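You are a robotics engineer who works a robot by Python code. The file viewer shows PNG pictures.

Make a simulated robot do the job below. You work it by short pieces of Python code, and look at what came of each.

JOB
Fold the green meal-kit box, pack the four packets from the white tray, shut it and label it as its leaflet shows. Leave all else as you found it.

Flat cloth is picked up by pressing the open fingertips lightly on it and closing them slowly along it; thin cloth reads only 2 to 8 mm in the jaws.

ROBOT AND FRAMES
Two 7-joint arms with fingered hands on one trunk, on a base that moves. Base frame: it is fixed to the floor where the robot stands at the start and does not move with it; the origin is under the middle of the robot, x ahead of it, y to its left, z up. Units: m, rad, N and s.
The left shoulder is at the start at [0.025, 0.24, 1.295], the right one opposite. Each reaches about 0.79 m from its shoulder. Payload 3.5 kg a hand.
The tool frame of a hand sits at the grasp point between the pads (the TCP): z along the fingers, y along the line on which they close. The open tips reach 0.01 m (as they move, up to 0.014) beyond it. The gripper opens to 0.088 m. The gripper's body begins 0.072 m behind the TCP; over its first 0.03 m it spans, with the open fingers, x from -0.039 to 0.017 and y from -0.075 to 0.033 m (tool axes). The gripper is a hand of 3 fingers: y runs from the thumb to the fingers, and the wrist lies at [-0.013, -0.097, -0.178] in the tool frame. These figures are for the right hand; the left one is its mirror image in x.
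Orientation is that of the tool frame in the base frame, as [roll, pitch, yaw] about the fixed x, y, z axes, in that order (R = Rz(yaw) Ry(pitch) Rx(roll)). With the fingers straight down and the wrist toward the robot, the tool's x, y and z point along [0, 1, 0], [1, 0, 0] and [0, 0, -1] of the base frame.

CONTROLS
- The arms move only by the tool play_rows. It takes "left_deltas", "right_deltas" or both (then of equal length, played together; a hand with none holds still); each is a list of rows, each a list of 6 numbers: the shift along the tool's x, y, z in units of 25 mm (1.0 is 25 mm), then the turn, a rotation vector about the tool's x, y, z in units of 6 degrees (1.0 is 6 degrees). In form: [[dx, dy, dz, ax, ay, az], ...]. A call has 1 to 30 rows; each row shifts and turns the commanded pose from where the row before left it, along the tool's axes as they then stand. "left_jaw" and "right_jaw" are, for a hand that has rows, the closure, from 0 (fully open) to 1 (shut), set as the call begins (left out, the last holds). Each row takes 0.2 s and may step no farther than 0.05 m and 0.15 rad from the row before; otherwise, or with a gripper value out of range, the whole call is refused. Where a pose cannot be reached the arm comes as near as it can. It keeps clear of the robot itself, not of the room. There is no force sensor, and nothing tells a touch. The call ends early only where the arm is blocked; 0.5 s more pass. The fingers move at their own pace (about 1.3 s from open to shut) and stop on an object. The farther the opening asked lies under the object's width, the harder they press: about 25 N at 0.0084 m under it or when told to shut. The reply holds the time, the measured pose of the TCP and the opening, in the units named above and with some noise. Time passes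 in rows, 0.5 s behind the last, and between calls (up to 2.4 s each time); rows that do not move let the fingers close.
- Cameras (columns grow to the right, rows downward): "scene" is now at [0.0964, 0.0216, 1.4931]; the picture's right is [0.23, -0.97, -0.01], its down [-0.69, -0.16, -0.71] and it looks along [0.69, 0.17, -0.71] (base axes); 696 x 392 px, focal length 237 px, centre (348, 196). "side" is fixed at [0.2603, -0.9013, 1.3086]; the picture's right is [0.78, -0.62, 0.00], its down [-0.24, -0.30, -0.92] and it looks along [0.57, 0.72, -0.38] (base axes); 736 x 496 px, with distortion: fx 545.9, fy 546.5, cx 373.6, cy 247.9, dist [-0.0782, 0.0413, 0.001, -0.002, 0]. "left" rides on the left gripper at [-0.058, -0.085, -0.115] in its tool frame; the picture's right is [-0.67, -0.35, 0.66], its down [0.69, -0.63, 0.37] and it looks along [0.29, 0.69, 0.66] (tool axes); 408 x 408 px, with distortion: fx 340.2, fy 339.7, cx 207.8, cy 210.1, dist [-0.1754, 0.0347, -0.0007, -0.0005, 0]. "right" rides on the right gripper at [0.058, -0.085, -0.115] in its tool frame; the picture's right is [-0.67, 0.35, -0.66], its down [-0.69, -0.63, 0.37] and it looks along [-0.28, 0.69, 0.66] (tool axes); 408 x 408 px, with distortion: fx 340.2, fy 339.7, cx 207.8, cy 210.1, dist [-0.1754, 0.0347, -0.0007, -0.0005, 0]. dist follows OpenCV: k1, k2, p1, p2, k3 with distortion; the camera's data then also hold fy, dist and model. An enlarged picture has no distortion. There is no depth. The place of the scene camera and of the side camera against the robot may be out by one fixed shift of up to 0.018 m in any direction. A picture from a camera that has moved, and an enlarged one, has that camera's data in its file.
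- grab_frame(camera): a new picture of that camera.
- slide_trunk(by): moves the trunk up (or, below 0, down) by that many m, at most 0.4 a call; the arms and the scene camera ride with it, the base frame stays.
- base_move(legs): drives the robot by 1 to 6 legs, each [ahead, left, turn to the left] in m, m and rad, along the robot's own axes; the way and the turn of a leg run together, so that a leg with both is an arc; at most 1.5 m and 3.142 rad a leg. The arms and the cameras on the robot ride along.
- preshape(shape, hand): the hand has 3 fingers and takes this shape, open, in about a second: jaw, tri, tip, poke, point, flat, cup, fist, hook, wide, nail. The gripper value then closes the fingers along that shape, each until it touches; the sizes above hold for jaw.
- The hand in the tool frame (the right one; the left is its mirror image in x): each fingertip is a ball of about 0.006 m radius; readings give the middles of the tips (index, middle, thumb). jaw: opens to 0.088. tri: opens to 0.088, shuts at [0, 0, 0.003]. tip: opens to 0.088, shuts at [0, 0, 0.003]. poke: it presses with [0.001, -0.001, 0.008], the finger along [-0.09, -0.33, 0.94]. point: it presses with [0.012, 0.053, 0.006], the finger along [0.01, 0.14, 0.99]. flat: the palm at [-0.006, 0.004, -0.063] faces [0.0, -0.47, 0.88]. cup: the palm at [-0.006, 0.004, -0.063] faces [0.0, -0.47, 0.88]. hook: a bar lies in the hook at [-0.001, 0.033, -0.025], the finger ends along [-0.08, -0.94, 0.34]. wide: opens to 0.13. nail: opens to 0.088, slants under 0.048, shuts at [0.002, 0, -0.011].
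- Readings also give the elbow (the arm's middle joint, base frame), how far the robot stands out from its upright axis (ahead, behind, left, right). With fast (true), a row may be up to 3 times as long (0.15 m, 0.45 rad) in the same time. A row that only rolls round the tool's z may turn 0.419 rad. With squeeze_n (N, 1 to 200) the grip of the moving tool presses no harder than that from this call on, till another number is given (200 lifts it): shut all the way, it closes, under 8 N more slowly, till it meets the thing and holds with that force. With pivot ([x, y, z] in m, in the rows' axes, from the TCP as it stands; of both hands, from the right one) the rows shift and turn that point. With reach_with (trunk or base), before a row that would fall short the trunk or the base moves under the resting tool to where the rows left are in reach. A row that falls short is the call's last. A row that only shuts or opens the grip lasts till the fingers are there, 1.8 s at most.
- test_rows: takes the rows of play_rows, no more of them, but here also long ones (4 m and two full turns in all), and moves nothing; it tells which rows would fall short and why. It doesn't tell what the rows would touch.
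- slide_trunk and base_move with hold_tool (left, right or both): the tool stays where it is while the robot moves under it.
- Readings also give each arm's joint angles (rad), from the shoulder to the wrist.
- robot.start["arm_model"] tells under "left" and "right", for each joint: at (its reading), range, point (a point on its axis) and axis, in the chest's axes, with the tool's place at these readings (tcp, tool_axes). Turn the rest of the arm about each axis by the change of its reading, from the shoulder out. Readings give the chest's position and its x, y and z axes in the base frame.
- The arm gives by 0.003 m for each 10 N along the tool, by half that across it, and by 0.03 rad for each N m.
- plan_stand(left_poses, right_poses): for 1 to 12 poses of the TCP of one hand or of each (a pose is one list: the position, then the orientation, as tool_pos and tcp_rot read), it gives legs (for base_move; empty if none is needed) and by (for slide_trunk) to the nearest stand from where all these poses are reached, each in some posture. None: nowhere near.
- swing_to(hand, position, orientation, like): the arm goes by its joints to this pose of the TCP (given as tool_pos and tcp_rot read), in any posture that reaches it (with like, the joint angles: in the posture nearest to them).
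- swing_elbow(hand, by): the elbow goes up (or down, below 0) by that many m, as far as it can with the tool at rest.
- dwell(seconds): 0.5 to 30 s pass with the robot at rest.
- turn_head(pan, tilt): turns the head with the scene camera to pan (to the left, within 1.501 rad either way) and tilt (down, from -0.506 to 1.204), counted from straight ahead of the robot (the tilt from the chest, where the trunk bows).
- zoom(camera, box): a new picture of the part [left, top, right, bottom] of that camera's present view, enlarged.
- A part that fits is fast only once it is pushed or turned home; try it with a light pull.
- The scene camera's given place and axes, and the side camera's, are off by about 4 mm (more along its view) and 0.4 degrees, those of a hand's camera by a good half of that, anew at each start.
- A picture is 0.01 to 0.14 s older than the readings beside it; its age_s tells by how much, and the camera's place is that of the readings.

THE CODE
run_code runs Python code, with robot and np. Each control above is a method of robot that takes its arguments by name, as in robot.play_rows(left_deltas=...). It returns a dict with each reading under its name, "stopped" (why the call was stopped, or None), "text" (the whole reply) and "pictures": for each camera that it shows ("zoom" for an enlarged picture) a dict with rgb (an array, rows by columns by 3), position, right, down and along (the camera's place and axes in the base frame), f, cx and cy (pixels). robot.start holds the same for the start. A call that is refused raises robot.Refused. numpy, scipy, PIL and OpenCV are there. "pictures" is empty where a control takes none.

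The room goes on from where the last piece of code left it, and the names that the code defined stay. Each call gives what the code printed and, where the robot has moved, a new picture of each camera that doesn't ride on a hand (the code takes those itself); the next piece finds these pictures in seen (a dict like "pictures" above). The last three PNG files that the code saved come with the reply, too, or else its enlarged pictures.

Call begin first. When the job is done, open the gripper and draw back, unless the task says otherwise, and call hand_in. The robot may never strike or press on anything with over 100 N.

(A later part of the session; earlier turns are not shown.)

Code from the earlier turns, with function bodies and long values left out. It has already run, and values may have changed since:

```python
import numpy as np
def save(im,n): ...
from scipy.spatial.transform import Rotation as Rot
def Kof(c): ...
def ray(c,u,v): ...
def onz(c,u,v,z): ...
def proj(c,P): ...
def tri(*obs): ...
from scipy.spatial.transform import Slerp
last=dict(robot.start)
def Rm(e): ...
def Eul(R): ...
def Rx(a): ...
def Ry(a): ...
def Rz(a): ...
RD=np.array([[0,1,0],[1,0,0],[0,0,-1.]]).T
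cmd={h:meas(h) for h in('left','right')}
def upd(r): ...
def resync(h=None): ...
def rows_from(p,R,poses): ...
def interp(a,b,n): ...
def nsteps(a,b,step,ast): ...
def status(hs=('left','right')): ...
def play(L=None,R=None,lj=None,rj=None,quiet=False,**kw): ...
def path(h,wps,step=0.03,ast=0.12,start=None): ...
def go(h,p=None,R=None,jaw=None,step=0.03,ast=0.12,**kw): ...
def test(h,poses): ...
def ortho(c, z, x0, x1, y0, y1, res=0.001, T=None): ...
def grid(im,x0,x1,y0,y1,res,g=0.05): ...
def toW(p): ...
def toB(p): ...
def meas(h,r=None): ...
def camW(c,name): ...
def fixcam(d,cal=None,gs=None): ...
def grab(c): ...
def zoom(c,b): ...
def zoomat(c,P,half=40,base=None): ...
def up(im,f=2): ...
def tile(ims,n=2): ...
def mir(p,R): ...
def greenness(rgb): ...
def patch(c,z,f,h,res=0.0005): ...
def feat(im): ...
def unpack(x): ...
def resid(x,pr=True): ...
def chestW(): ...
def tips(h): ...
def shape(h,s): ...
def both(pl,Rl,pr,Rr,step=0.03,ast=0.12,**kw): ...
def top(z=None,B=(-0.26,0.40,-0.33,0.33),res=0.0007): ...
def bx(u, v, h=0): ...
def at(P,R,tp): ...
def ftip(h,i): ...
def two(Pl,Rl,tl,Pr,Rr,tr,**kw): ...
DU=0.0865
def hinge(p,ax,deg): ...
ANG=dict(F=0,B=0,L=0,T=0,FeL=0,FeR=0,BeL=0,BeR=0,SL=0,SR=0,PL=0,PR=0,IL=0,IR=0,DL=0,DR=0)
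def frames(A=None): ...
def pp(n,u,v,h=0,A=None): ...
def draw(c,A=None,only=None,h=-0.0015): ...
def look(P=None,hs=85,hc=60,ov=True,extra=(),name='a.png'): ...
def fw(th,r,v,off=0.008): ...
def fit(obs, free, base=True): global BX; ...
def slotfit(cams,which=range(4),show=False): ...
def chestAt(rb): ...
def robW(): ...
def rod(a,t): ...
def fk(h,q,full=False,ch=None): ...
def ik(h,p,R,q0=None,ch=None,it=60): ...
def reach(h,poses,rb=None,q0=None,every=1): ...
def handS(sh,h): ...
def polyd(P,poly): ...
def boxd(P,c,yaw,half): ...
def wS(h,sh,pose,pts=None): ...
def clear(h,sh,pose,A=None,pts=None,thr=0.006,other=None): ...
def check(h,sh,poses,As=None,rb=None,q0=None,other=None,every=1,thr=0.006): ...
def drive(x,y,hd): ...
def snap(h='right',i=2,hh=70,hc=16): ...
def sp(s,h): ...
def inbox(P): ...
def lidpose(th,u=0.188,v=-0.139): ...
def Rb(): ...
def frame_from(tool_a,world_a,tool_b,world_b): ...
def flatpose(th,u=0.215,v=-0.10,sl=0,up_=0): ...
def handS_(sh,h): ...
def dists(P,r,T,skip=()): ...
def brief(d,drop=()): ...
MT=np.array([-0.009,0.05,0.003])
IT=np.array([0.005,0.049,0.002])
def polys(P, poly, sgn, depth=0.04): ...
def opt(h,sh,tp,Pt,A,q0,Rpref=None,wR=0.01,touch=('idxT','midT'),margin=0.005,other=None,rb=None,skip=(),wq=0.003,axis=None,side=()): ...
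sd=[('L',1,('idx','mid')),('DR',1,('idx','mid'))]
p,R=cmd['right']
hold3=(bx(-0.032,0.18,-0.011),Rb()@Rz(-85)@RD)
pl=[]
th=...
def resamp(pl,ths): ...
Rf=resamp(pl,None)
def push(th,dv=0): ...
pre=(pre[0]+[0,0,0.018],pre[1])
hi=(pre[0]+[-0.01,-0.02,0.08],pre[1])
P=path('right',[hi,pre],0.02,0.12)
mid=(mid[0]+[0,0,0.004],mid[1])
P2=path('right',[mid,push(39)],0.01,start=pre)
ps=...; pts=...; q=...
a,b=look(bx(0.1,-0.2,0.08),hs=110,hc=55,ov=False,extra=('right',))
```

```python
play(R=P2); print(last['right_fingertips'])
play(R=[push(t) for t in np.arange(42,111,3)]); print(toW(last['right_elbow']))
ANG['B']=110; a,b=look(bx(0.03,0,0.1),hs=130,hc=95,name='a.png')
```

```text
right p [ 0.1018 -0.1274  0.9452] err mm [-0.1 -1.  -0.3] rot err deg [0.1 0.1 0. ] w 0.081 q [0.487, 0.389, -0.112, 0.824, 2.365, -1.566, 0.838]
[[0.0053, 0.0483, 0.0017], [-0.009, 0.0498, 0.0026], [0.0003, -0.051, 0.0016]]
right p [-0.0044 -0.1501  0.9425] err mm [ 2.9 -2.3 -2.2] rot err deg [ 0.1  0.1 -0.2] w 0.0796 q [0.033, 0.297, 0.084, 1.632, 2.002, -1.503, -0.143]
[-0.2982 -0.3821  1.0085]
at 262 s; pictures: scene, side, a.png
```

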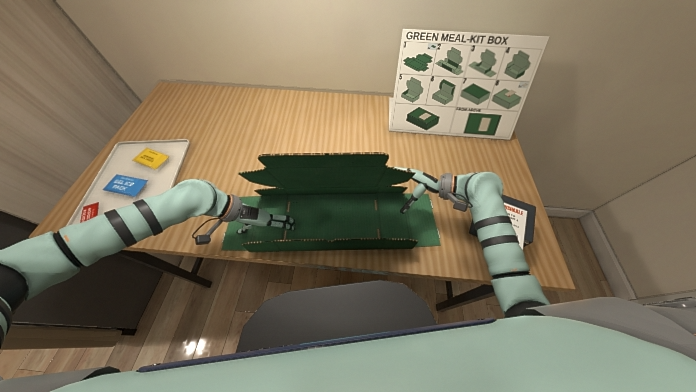

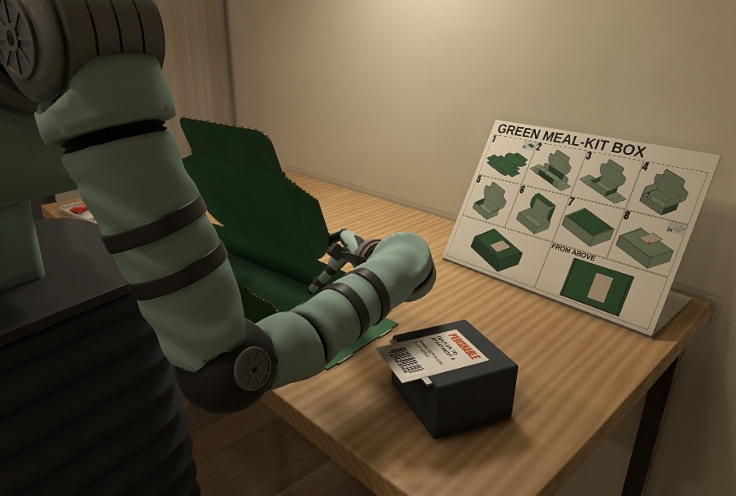

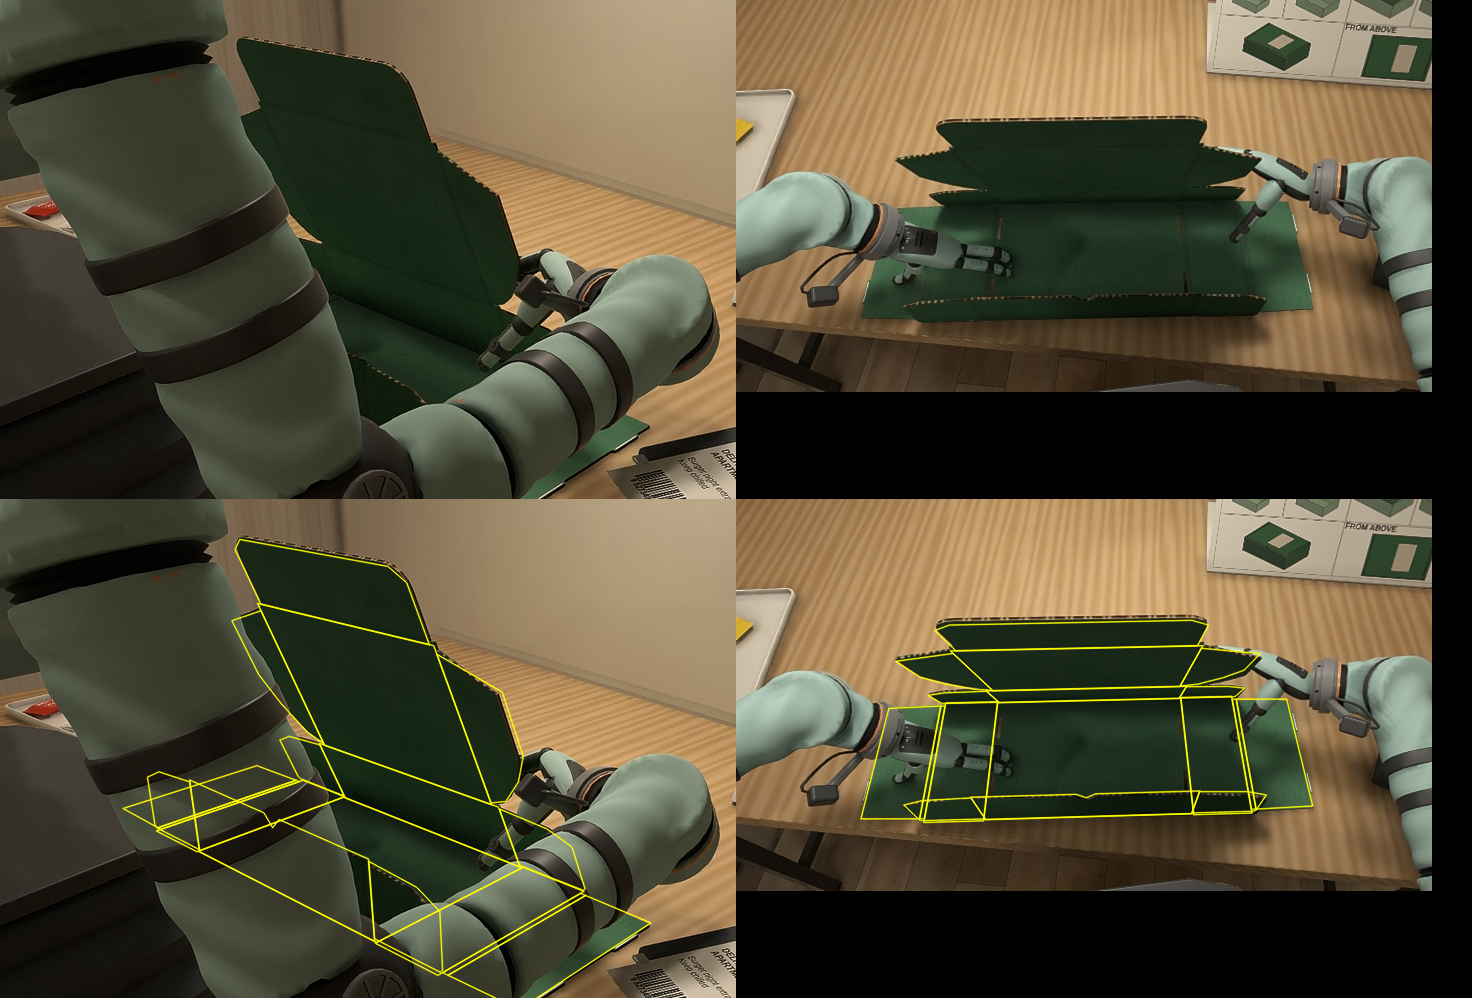

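```python
play(R=[push(t) for t in np.arange(112,130.1,2)])
ANG['B']=130; a,b=look(bx(0.03,0,0.1),hs=130,hc=95,name='a.png')
play(R=[push(t) for t in np.arange(127,65,-3)])
ANG['B']=85; a,b=look(bx(0.03,0,0.1),hs=130,hc=95,name='b.png')
```

```text
right p [-0.0343 -0.1551  0.9215] err mm [ 2.9  0.4 -1.9] rot err deg [ 0.5  0.1 -0.2] w 0.0802 q [-0.122, 0.229, 0.093, 1.805, 1.84, -1.426, -0.466]
right p [ 0.0597 -0.1383  0.9529] err mm [ 0.2 -1.6 -2.1] rot err deg [0.3 0.1 0.1] w 0.0829 q [0.354, 0.429, -0.094, 1.124, 2.318, -1.555, 0.298]
at 272 s; pictures: scene, side, a.png, b.png
```

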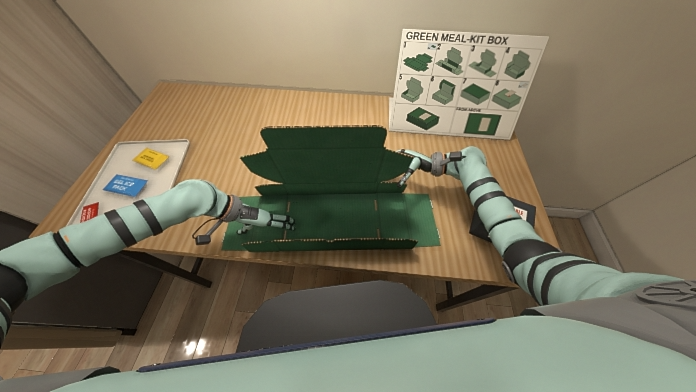

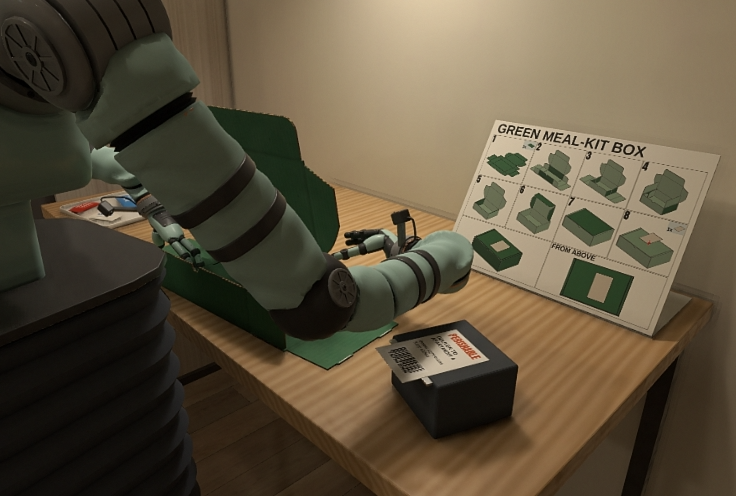

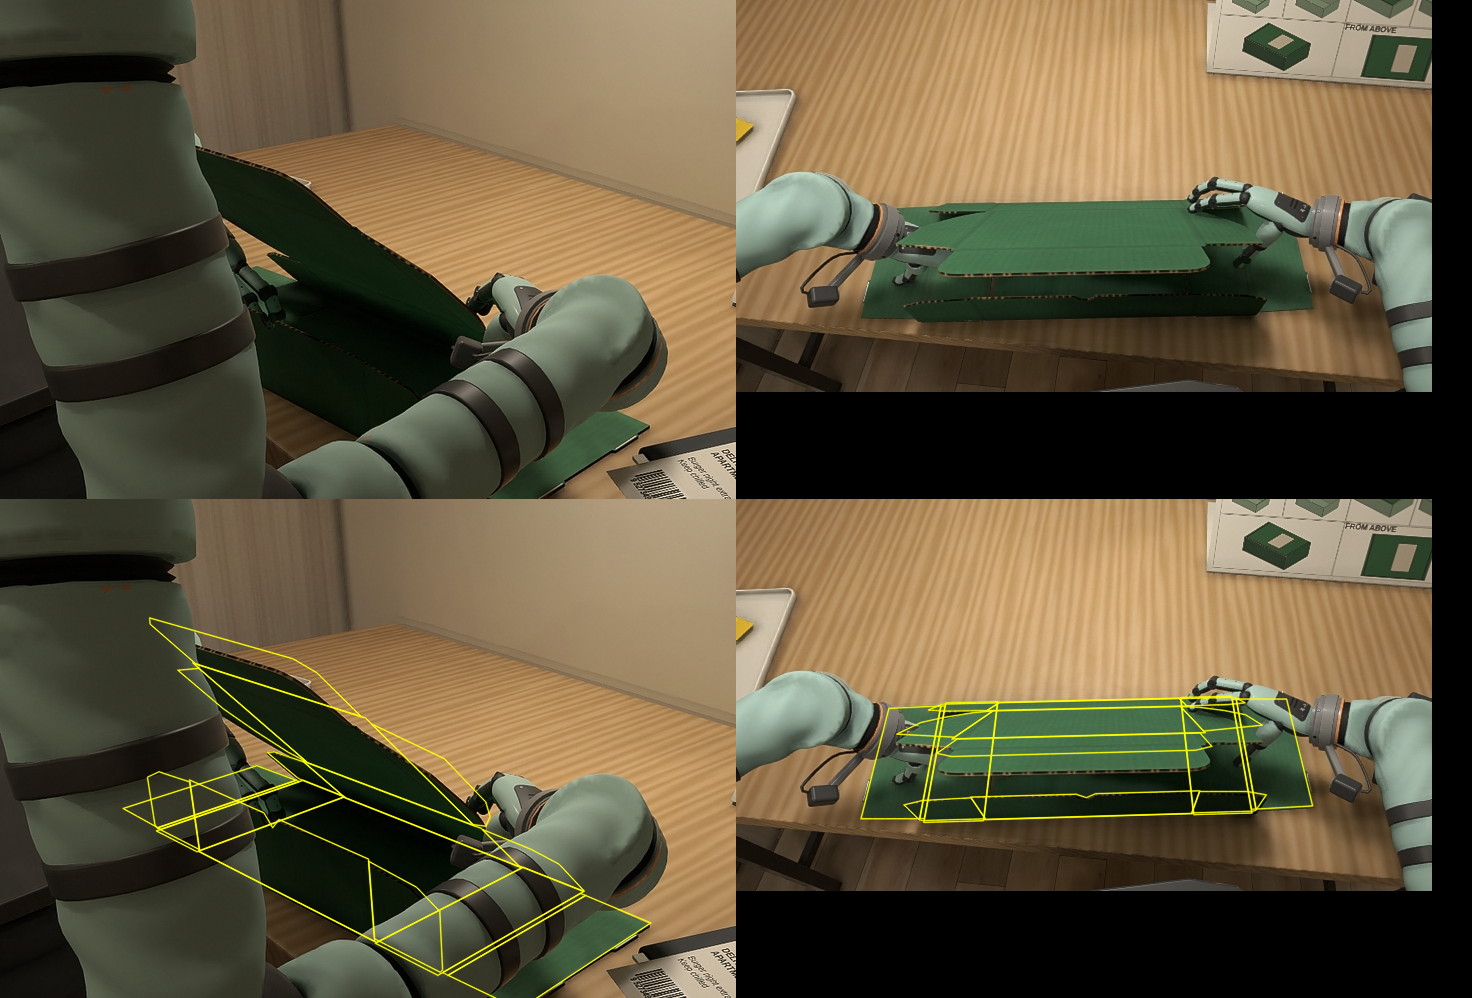

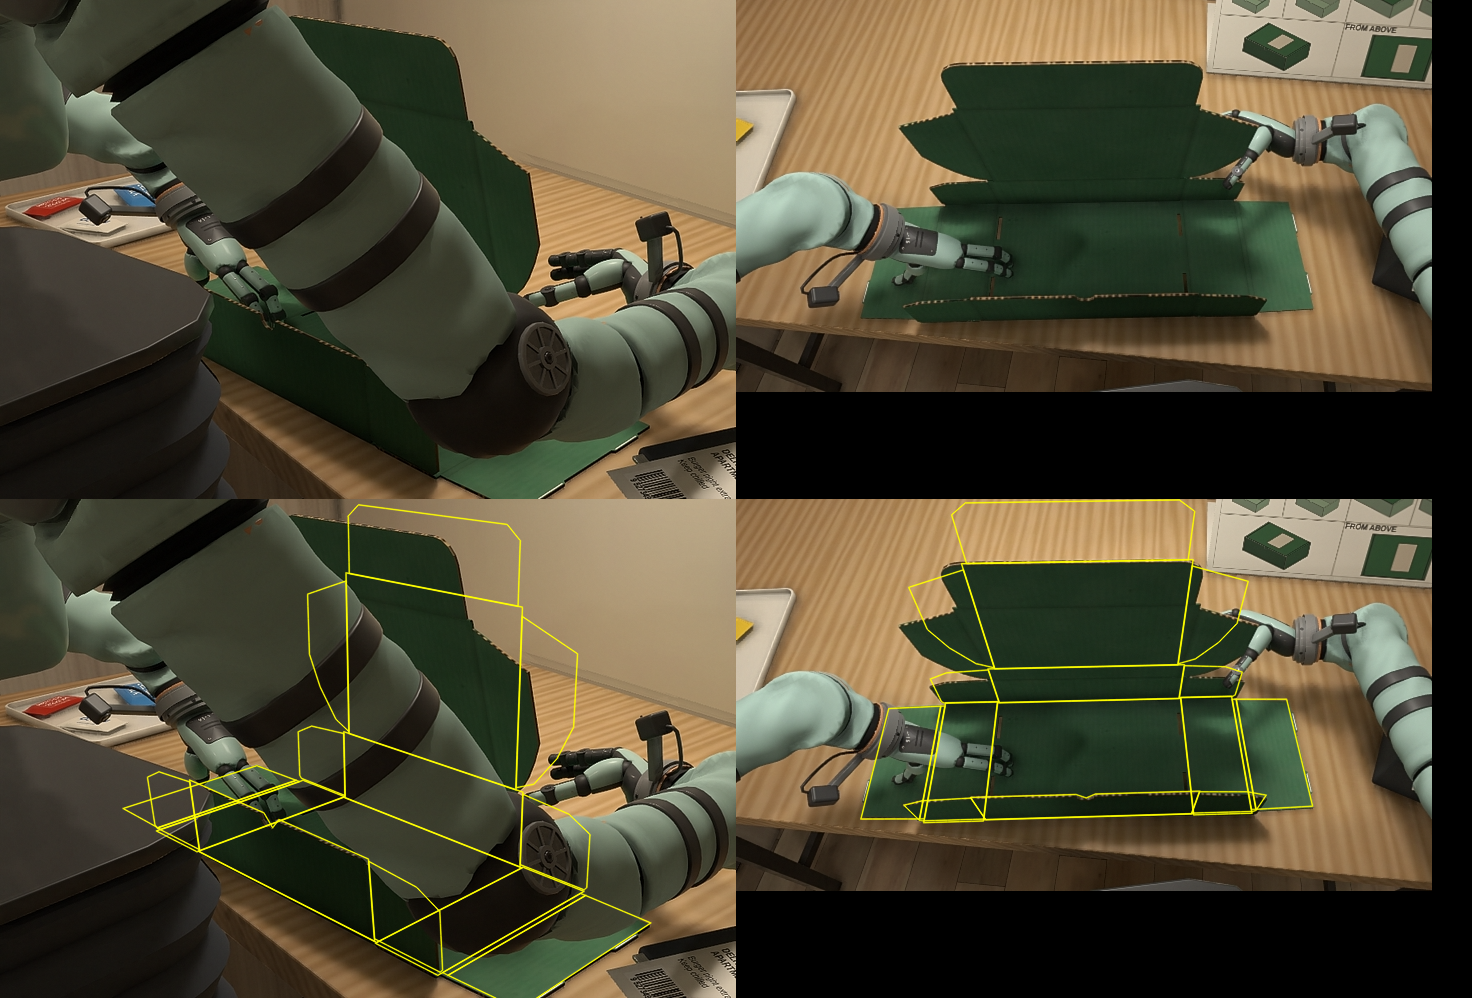

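```python
ANG['B']=99
def safe(h,sh,P,A=None,thr=0.006,other=None,drop=()):
    q=None;ok=True
    for i,ps in enumerate(P):
        q,e,pts=ik(h,*ps,q); c=brief(clear(h,sh,ps,A[i] if isinstance(A,list) else A,pts,thr,other),drop)
        if c or e>0.003: print(' ',i,np.round(q,1),'FAIL' if e>0.003 else '',c); ok=False
    return ok
Re=Rb()@Rz(55)@RD
p,R=cmd['right']
P=path('right',[(p+[0.01,-0.06,0.04],None),(bx(0.06,-0.26,0.15),Re),(bx(-0.01,-0.2,0.13),Re)],0.02,0.12)
if safe('right','jaw0',P): play(R=P)
a,b=look(bx(0.03,0,0.1),hs=130,hc=95,name='a.png'); slotfit([b],which=(1,3))
```

```text
18 [ 0.1  0.7 -0.1  2.1  1.6 -1.8  0.2]  idx2-DR:4 idxT-DR:3 mid2-DR:5 midT-DR:5
  19 [ 0.1  0.7 -0.1  2.2  1.5 -1.8  0.2]  mid1-DR:-9 mid2-DR:-9 midT-DR:-4
  20 [ 0.1  0.6 -0.1  2.2  1.5 -1.8  0.3]  mid1-DR:6 mid2-DR:5
2 slots
BX [-0.0533  0.0046  6.2617] {} res mm [-0.2 -0.   0.3 -0. ]
at 272 s; pictures: a.png
```

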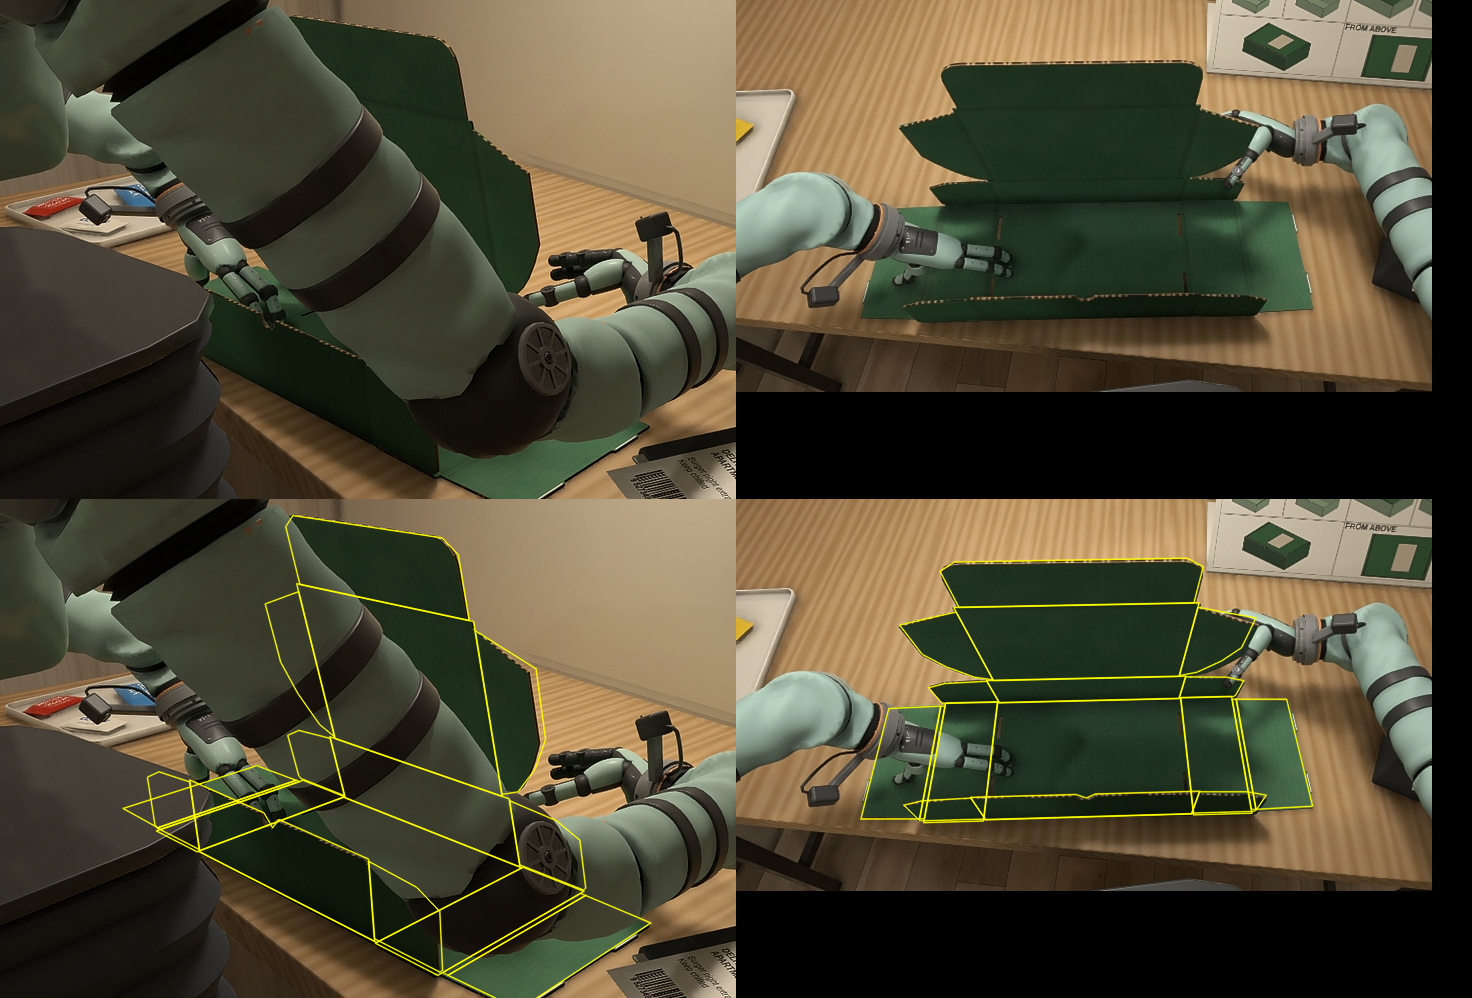

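```python
Re=Rb()@Rz(55)@RD
P=path('right',[(p+[0.01,-0.06,0.04],None),(bx(0.05,-0.27,0.14),Re),(bx(-0.03,-0.26,0.14),Re)],0.02,0.12)
Rn=Rb()@Rz(40)@Ry(-30)@RD
def nud(th,u=0.18,v=-0.10): return at(pp('B',u,v,0.007,{'B':th}),Rn,MT)
P+=path('right',[nud(115)],0.02,0.12,start=P[-1])
if safe('right','jaw0',P): play(R=P)
print(brief(clear('right','jaw0',nud(85),{'B':85},thr=0.01)))
play(R=[nud(t) for t in np.arange(112,84,-3)])
ANG['B']=85; a,b=look(bx(0.03,0,0.1),hs=130,hc=95,name='a.png')
play(R=[nud(t) for t in np.arange(88,113,3)])
ANG['B']=90; a,b=look(bx(0.03,0,0.1),hs=130,hc=95,name='b.png')
```

```text
right p [-0.0411 -0.1176  0.9176] err mm [-0.3 -1.  -1.1] rot err deg [-0.1  0.3 -0.1] w 0.0829 q [-0.312, 0.206, -0.237, 2.103, 0.902, -0.789, -0.405]
mid2-L:1 midT-L:0
right p [ 0.0084 -0.1128  0.9309] err mm [ 2.6 -1.3 -0.6] rot err deg [-0.   0.4 -0. ] w 0.0828 q [-0.152, 0.216, -0.195, 2.021, 0.922, -0.859, -0.318]
right p [-0.036  -0.1168  0.9193] err mm [ 0.6 -0.6 -1.8] rot err deg [-0.2  0.2 -0.1] w 0.0829 q [-0.288, 0.225, -0.243, 2.094, 0.892, -0.784, -0.374]
at 285 s; pictures: scene, side, a.png, b.png
```

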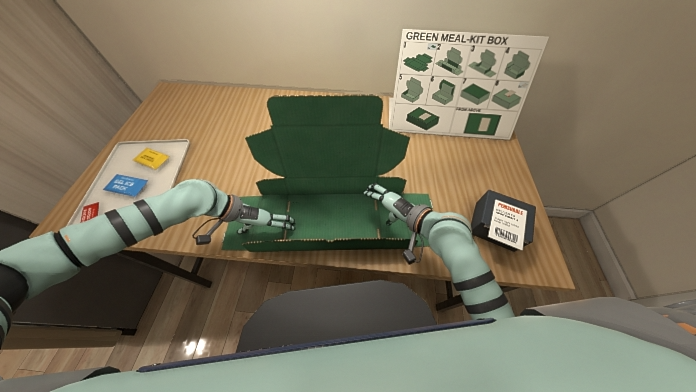

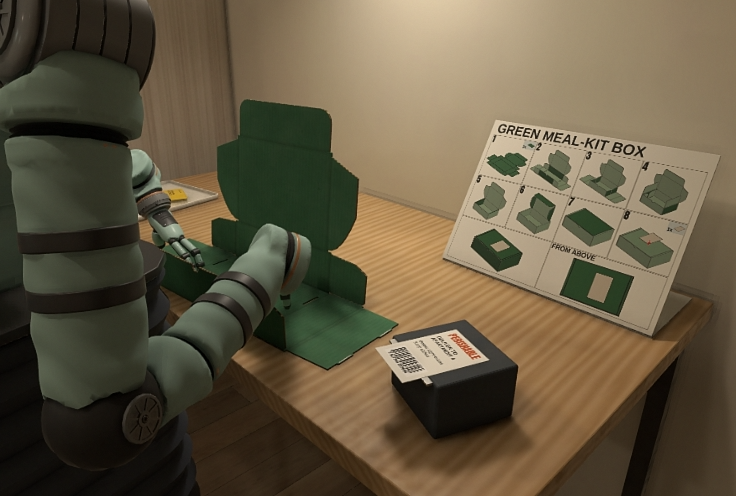

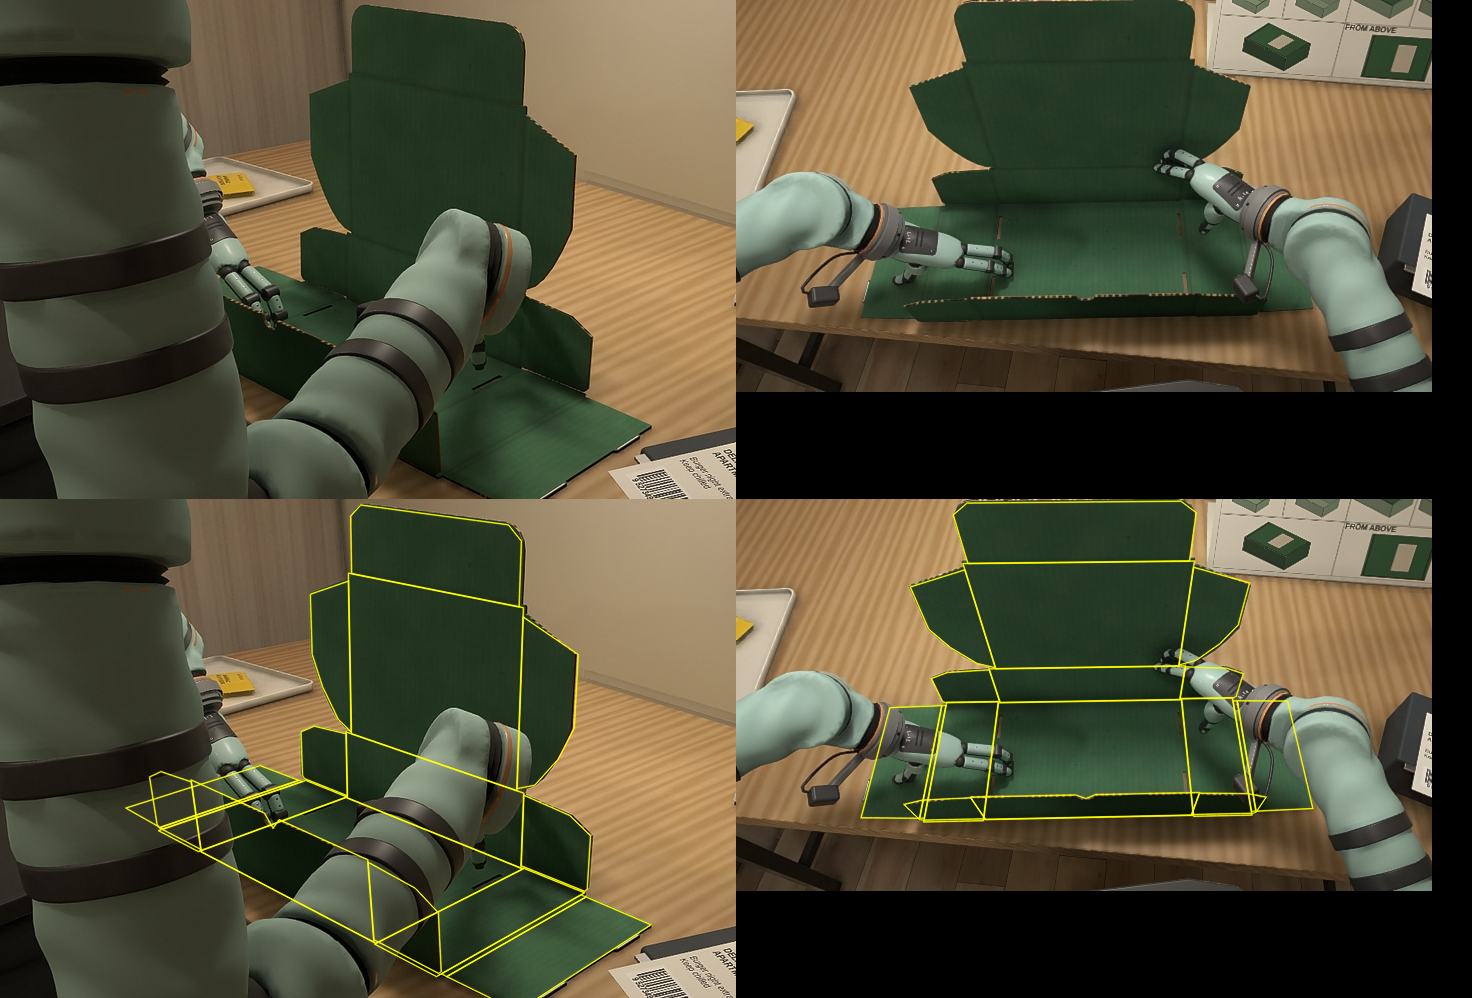

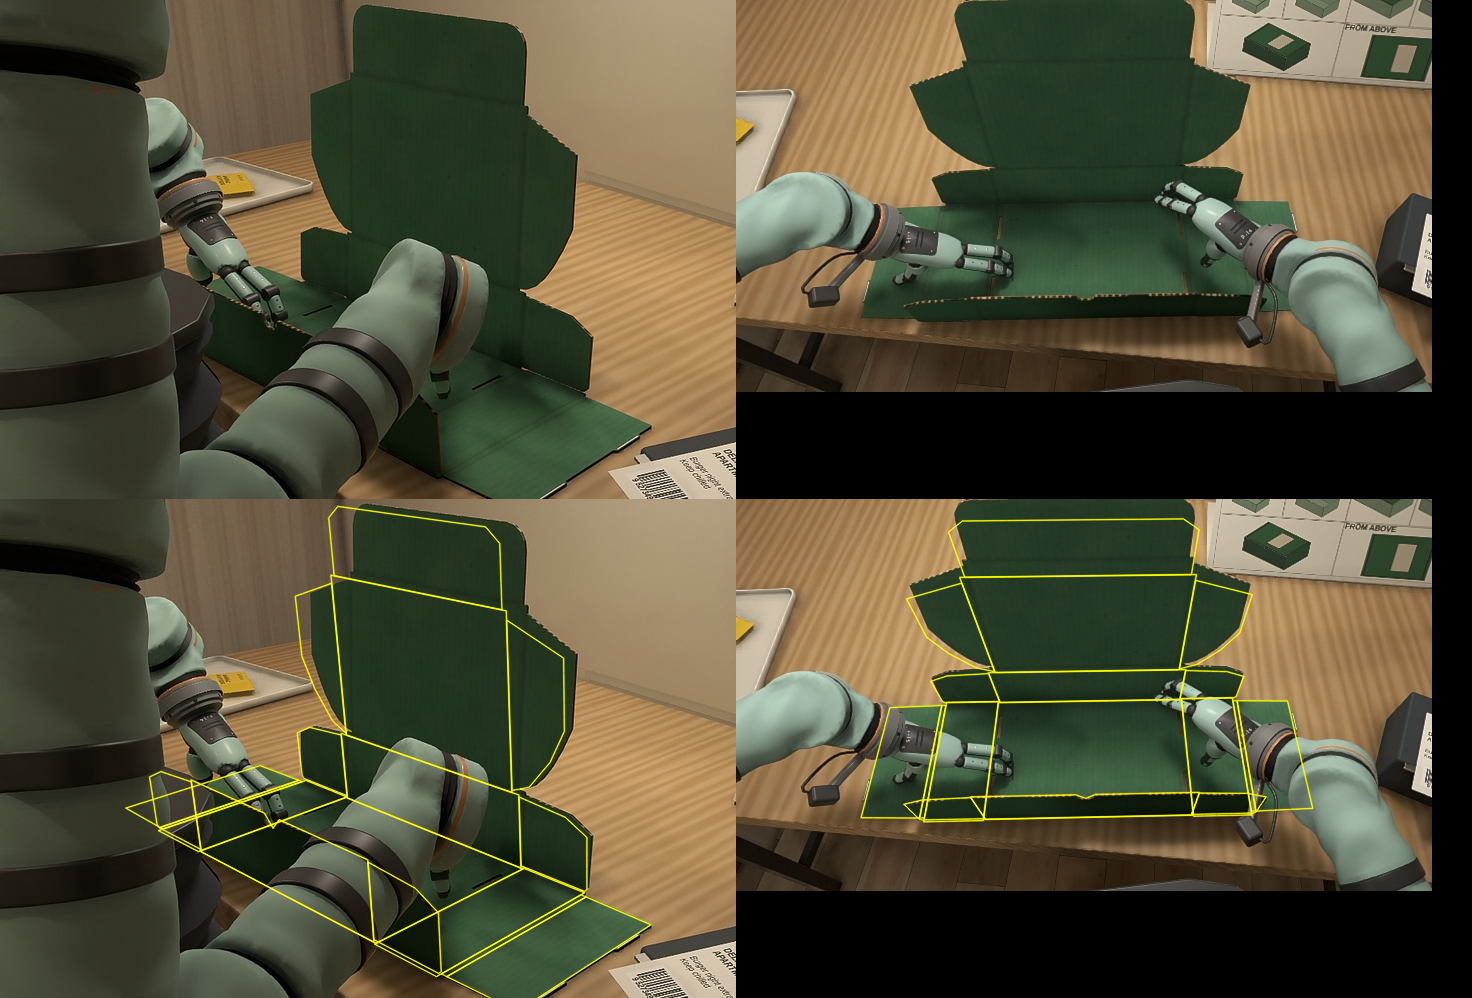

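```python
ANG['B']=84.5
TT=np.array([0,-0.05,0.001])
Re=Rb()@Rz(50)@RD
def fe(t,s=-1,r=0.06,hh=0.04,off=0.0095,R=None): 
    n='Fe'+('L' if s>0 else 'R'); return at(pp(n,-DU-hh,s*(0.13+r),-off,{n:t}),Re if R is None else R,TT)
st=fe(-12)
P=path('right',[(cmd['right'][0]+[0,0,0.07],None),(st[0]+[0,0,0.06],st[1]),st],0.02,0.12)
ths=np.arange(-8,123,5.)
if safe('right','jaw0',P) and safe('right','jaw0',[fe(t) for t in ths],[{'FeR':max(t,0)} for t in ths],drop=('thbT-FeR','thb2-FeR')):
    play(R=P); play(R=[fe(t) for t in ths])
    ANG['FeR']=122; a,b=look(bx(-0.03,-0.13,0.04),hs=80,hc=45,name='a.png')
    play(R=[fe(t) for t in np.arange(115,54,-8)])
    ANG['FeR']=80; a,b=look(bx(-0.03,-0.13,0.04),hs=80,hc=45,name='b.png')
```

```text
11 [-0.3  0.3 -0.3  2.3  0.9 -1.6  0.1]  thb2-FeR:6
at 285 s; pictures: none, as the robot has not moved
```

```python
safe('right','jaw0',[fe(t) for t in ths],[{'FeR':max(t,0)} for t in ths],drop=('thbT-FeR','thb2-FeR'))
play(R=P); play(R=[fe(t) for t in ths])
ANG['FeR']=122; a,b=look(bx(-0.03,-0.13,0.04),hs=80,hc=45,name='a.png')
play(R=[fe(t) for t in np.arange(115,54,-8)])
ANG['FeR']=80; a,b=look(bx(-0.03,-0.13,0.04),hs=80,hc=45,name='b.png')
```

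```text
0 [-0.2  0.3 -0.3  2.3  0.9 -1.6  0.1]  thb1-FeR:5
  1 [-0.2  0.3 -0.3  2.3  1.  -1.6  0.1]  thb1-FeR:3
  2 [-0.2  0.3 -0.3  2.2  1.  -1.6  0.1]  thb1-FeR:2
  3 [-0.2  0.3 -0.3  2.2  1.  -1.6  0.1]  thb1-FeR:3
  4 [-0.2  0.3 -0.2  2.2  1.  -1.6  0.1]  thb1-FeR:3
  5 [-0.2  0.3 -0.2  2.2  1.  -1.6  0.1]  thb1-FeR:3
  6 [-0.1  0.3 -0.2  2.2  1.  -1.6  0.1]  thb1-FeR:3
  7 [-0.1  0.3 -0.2  2.2  1.  -1.6  0.1]  thb1-FeR:3
  8 [-0.1  0.3 -0.2  2.1  1.  -1.6  0.1]  thb1-FeR:4
  9 [-0.1  0.3 -0.2  2.1  1.  -1.6  0.1]  thb1-FeR:4
  10 [-0.1  0.3 -0.3  2.1  1.  -1.6  0.1]  thb1-FeR:4
  11 [-0.1  0.2 -0.3  2.1  1.  -1.6  0.1]  thb1-FeR:4
  12 [-0.   0.2 -0.3  2.1  1.  -1.6  0.1]  thb1-FeR:5
  13 [-0.   0.2 -0.3  2.1  1.  -1.6  0.1]  thb1-FeR:5
  14 [-0.   0.2 -0.3  2.1  1.  -1.6  0.1]  thb1-FeR:5
  15 [-0.   0.2 -0.3  2.1  0.9 -1.6  0.1]  thb1-FeR:6
  16 [ 0.   0.2 -0.3  2.   0.9 -1.6  0.1]  thb1-FeR:6
right p [-0.1074 -0.1542  0.9021] err mm [ 3.2 -2.9  0.8] rot err deg [-0.   0.1  0.2] w 0.0829 q [-0.216, 0.38, -0.333, 2.274, 0.939, -1.534, 0.141]
right p [-0.0441 -0.0633  0.8986] err mm [ 0.5 -1.8 -1.4] rot err deg [-0.1  0.1  0. ] w 0.0776 q [0.106, 0.244, -0.471, 1.991, 0.84, -1.552, 0.286]
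right p [-0.0451 -0.126   0.898 ] err mm [ 0.4 -1.3 -2.2] rot err deg [0.  0.2 0. ] w 0.0873 q [0.019, 0.394, -0.375, 2.075, 0.974, -1.506, 0.206]
at 297 s; pictures: scene, side, a.png, b.png
```

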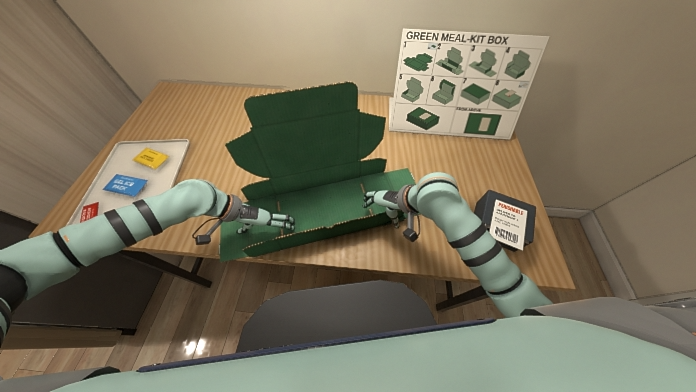

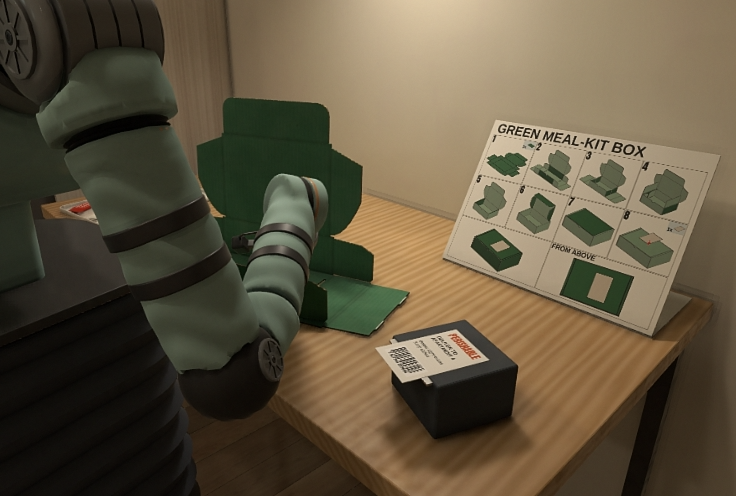

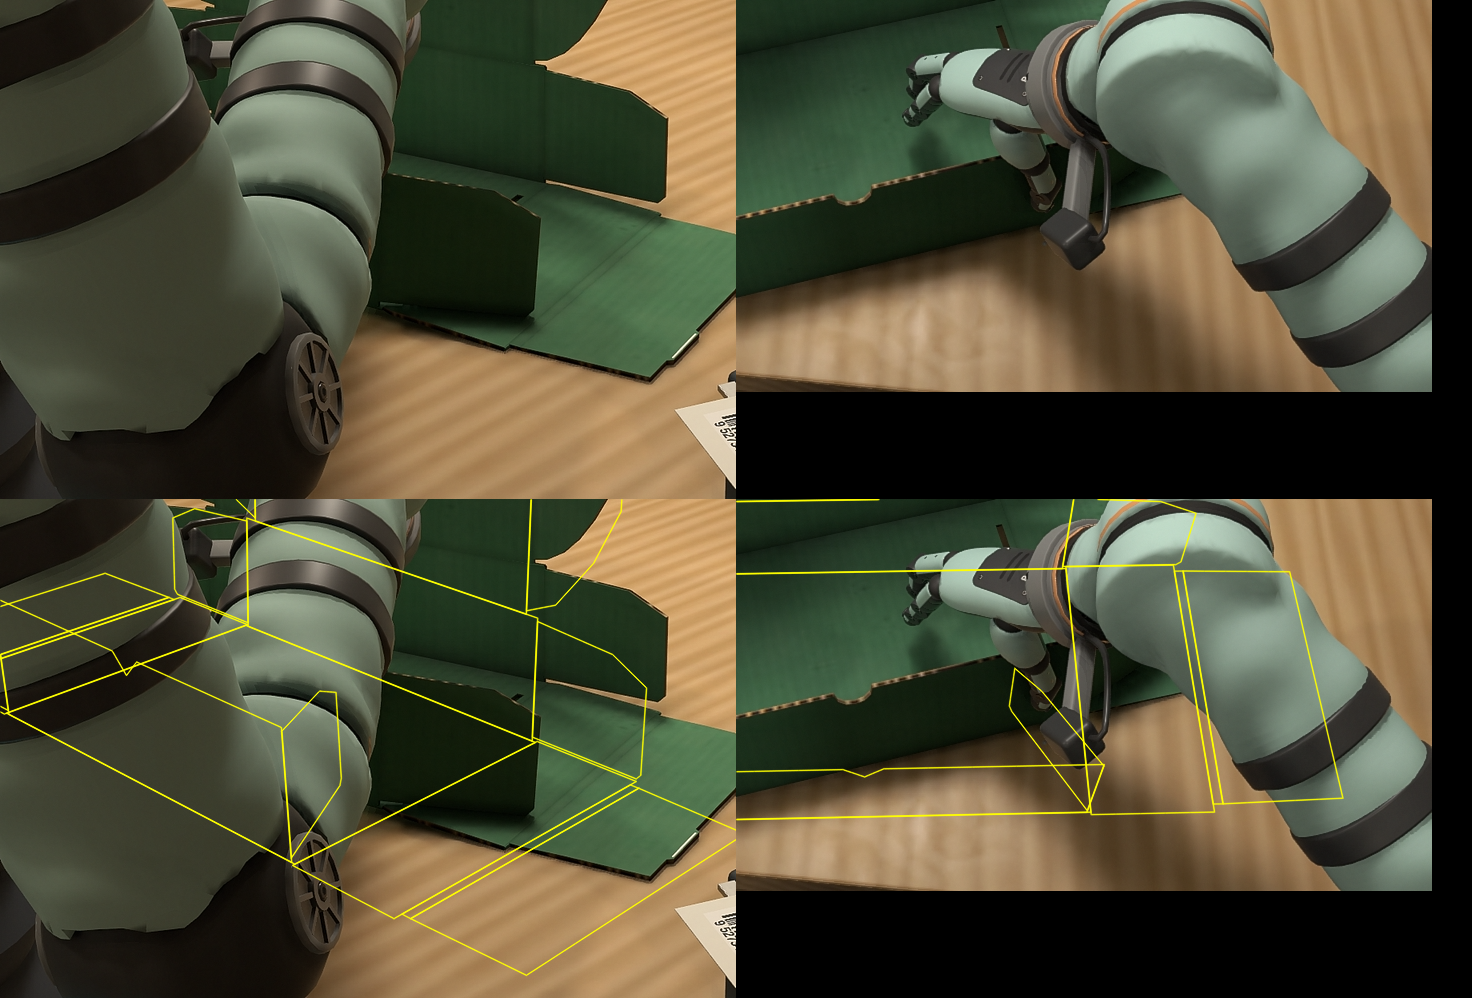

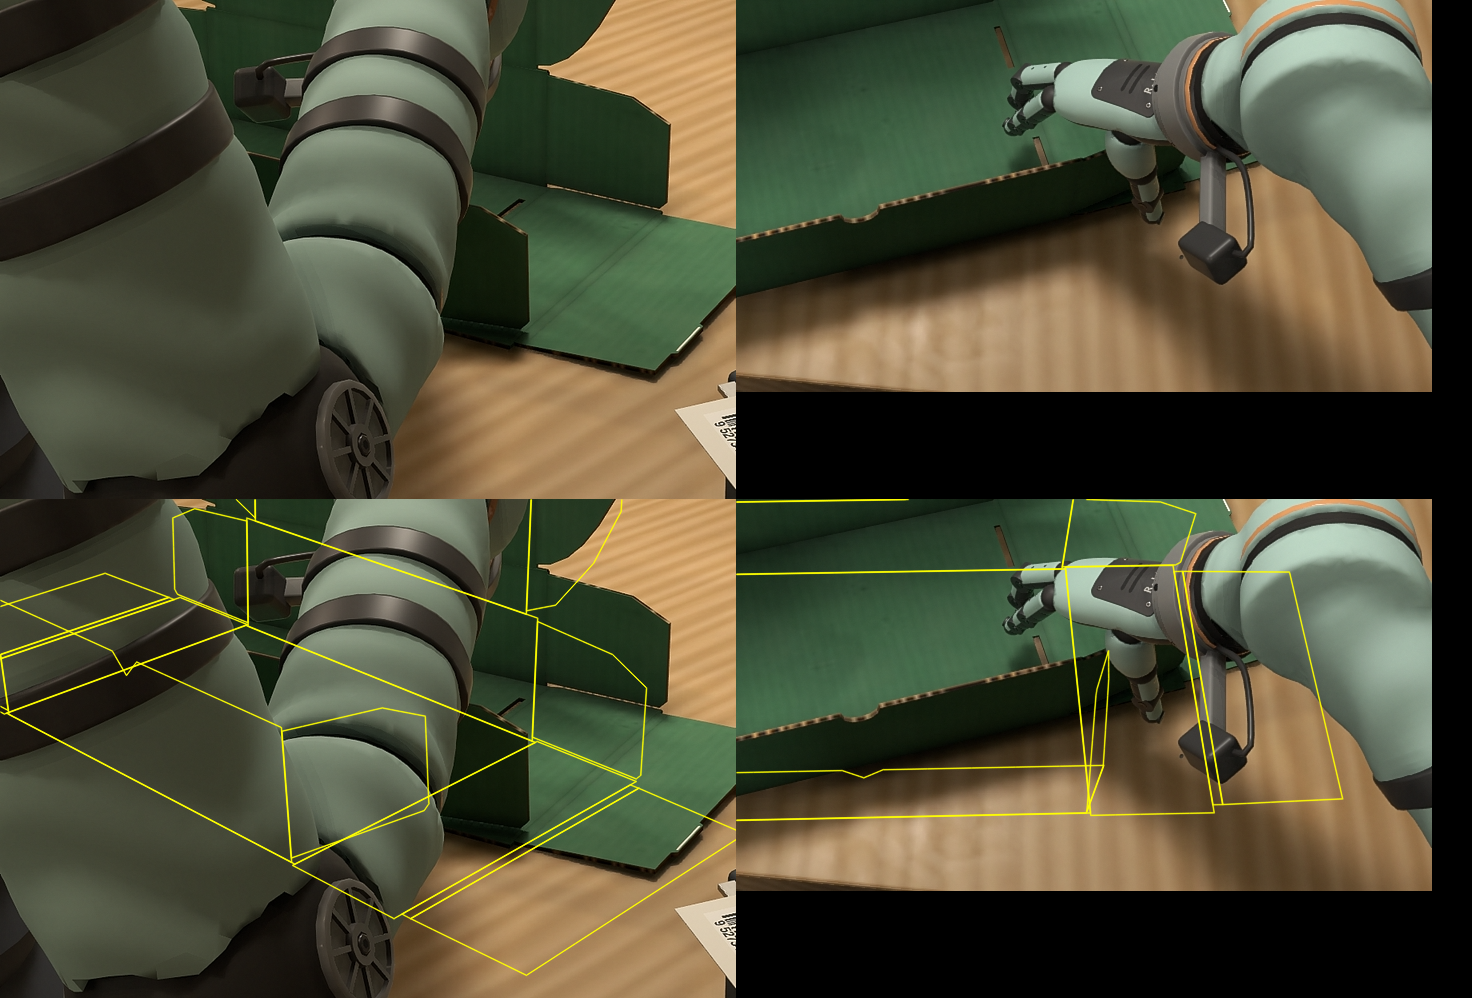

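```python
both(cmd['left'][0]+[0,0,0.11],None,cmd['right'][0]+[-0.03,-0.03,0.10],None,step=0.02)
both([-0.13,0.24,1.02],Rz(-50)@RD,[-0.12,-0.26,1.02],Rz(40)@RD)
ANG['FeR']=15
a,b=look(bx(0.03,0,0.1),hs=130,hc=95,name='a.png'); save(top(),'b.png')
```

```text
left p [-0.0999  0.1793  0.959 ] err mm [ 1.6 -0.6 -1.5] rot err deg [ 0.   0.1 -0. ] w 0.1294 q [0.726, 1.129, -1.04, 1.944, 1.943, -1.04, -0.585]
right p [-0.0751 -0.1537  0.9971] err mm [ 0.4  1.1 -3.1] rot err deg [0.  0.2 0. ] w 0.0873 q [0.058, 0.538, -0.284, 2.414, 1.265, -1.852, 0.559]
left p [-0.1148  0.2022  0.9871] err mm [ 15.2 -37.8 -32.9] rot err deg [  0.1   0.2 -17.7] w 0.1294 q [0.684, 1.286, -0.998, 2.08, 1.862, -0.925, -0.4]
right p [-0.0894 -0.1904  1.0014] err mm [ 30.6  69.6 -18.6] rot err deg [ 0.3  0.2 10.8] w 0.0871 q [-0.073, 0.518, -0.148, 2.51, 1.293, -1.911, 0.571]
at 301 s; pictures: scene, side, a.png, b.png
```

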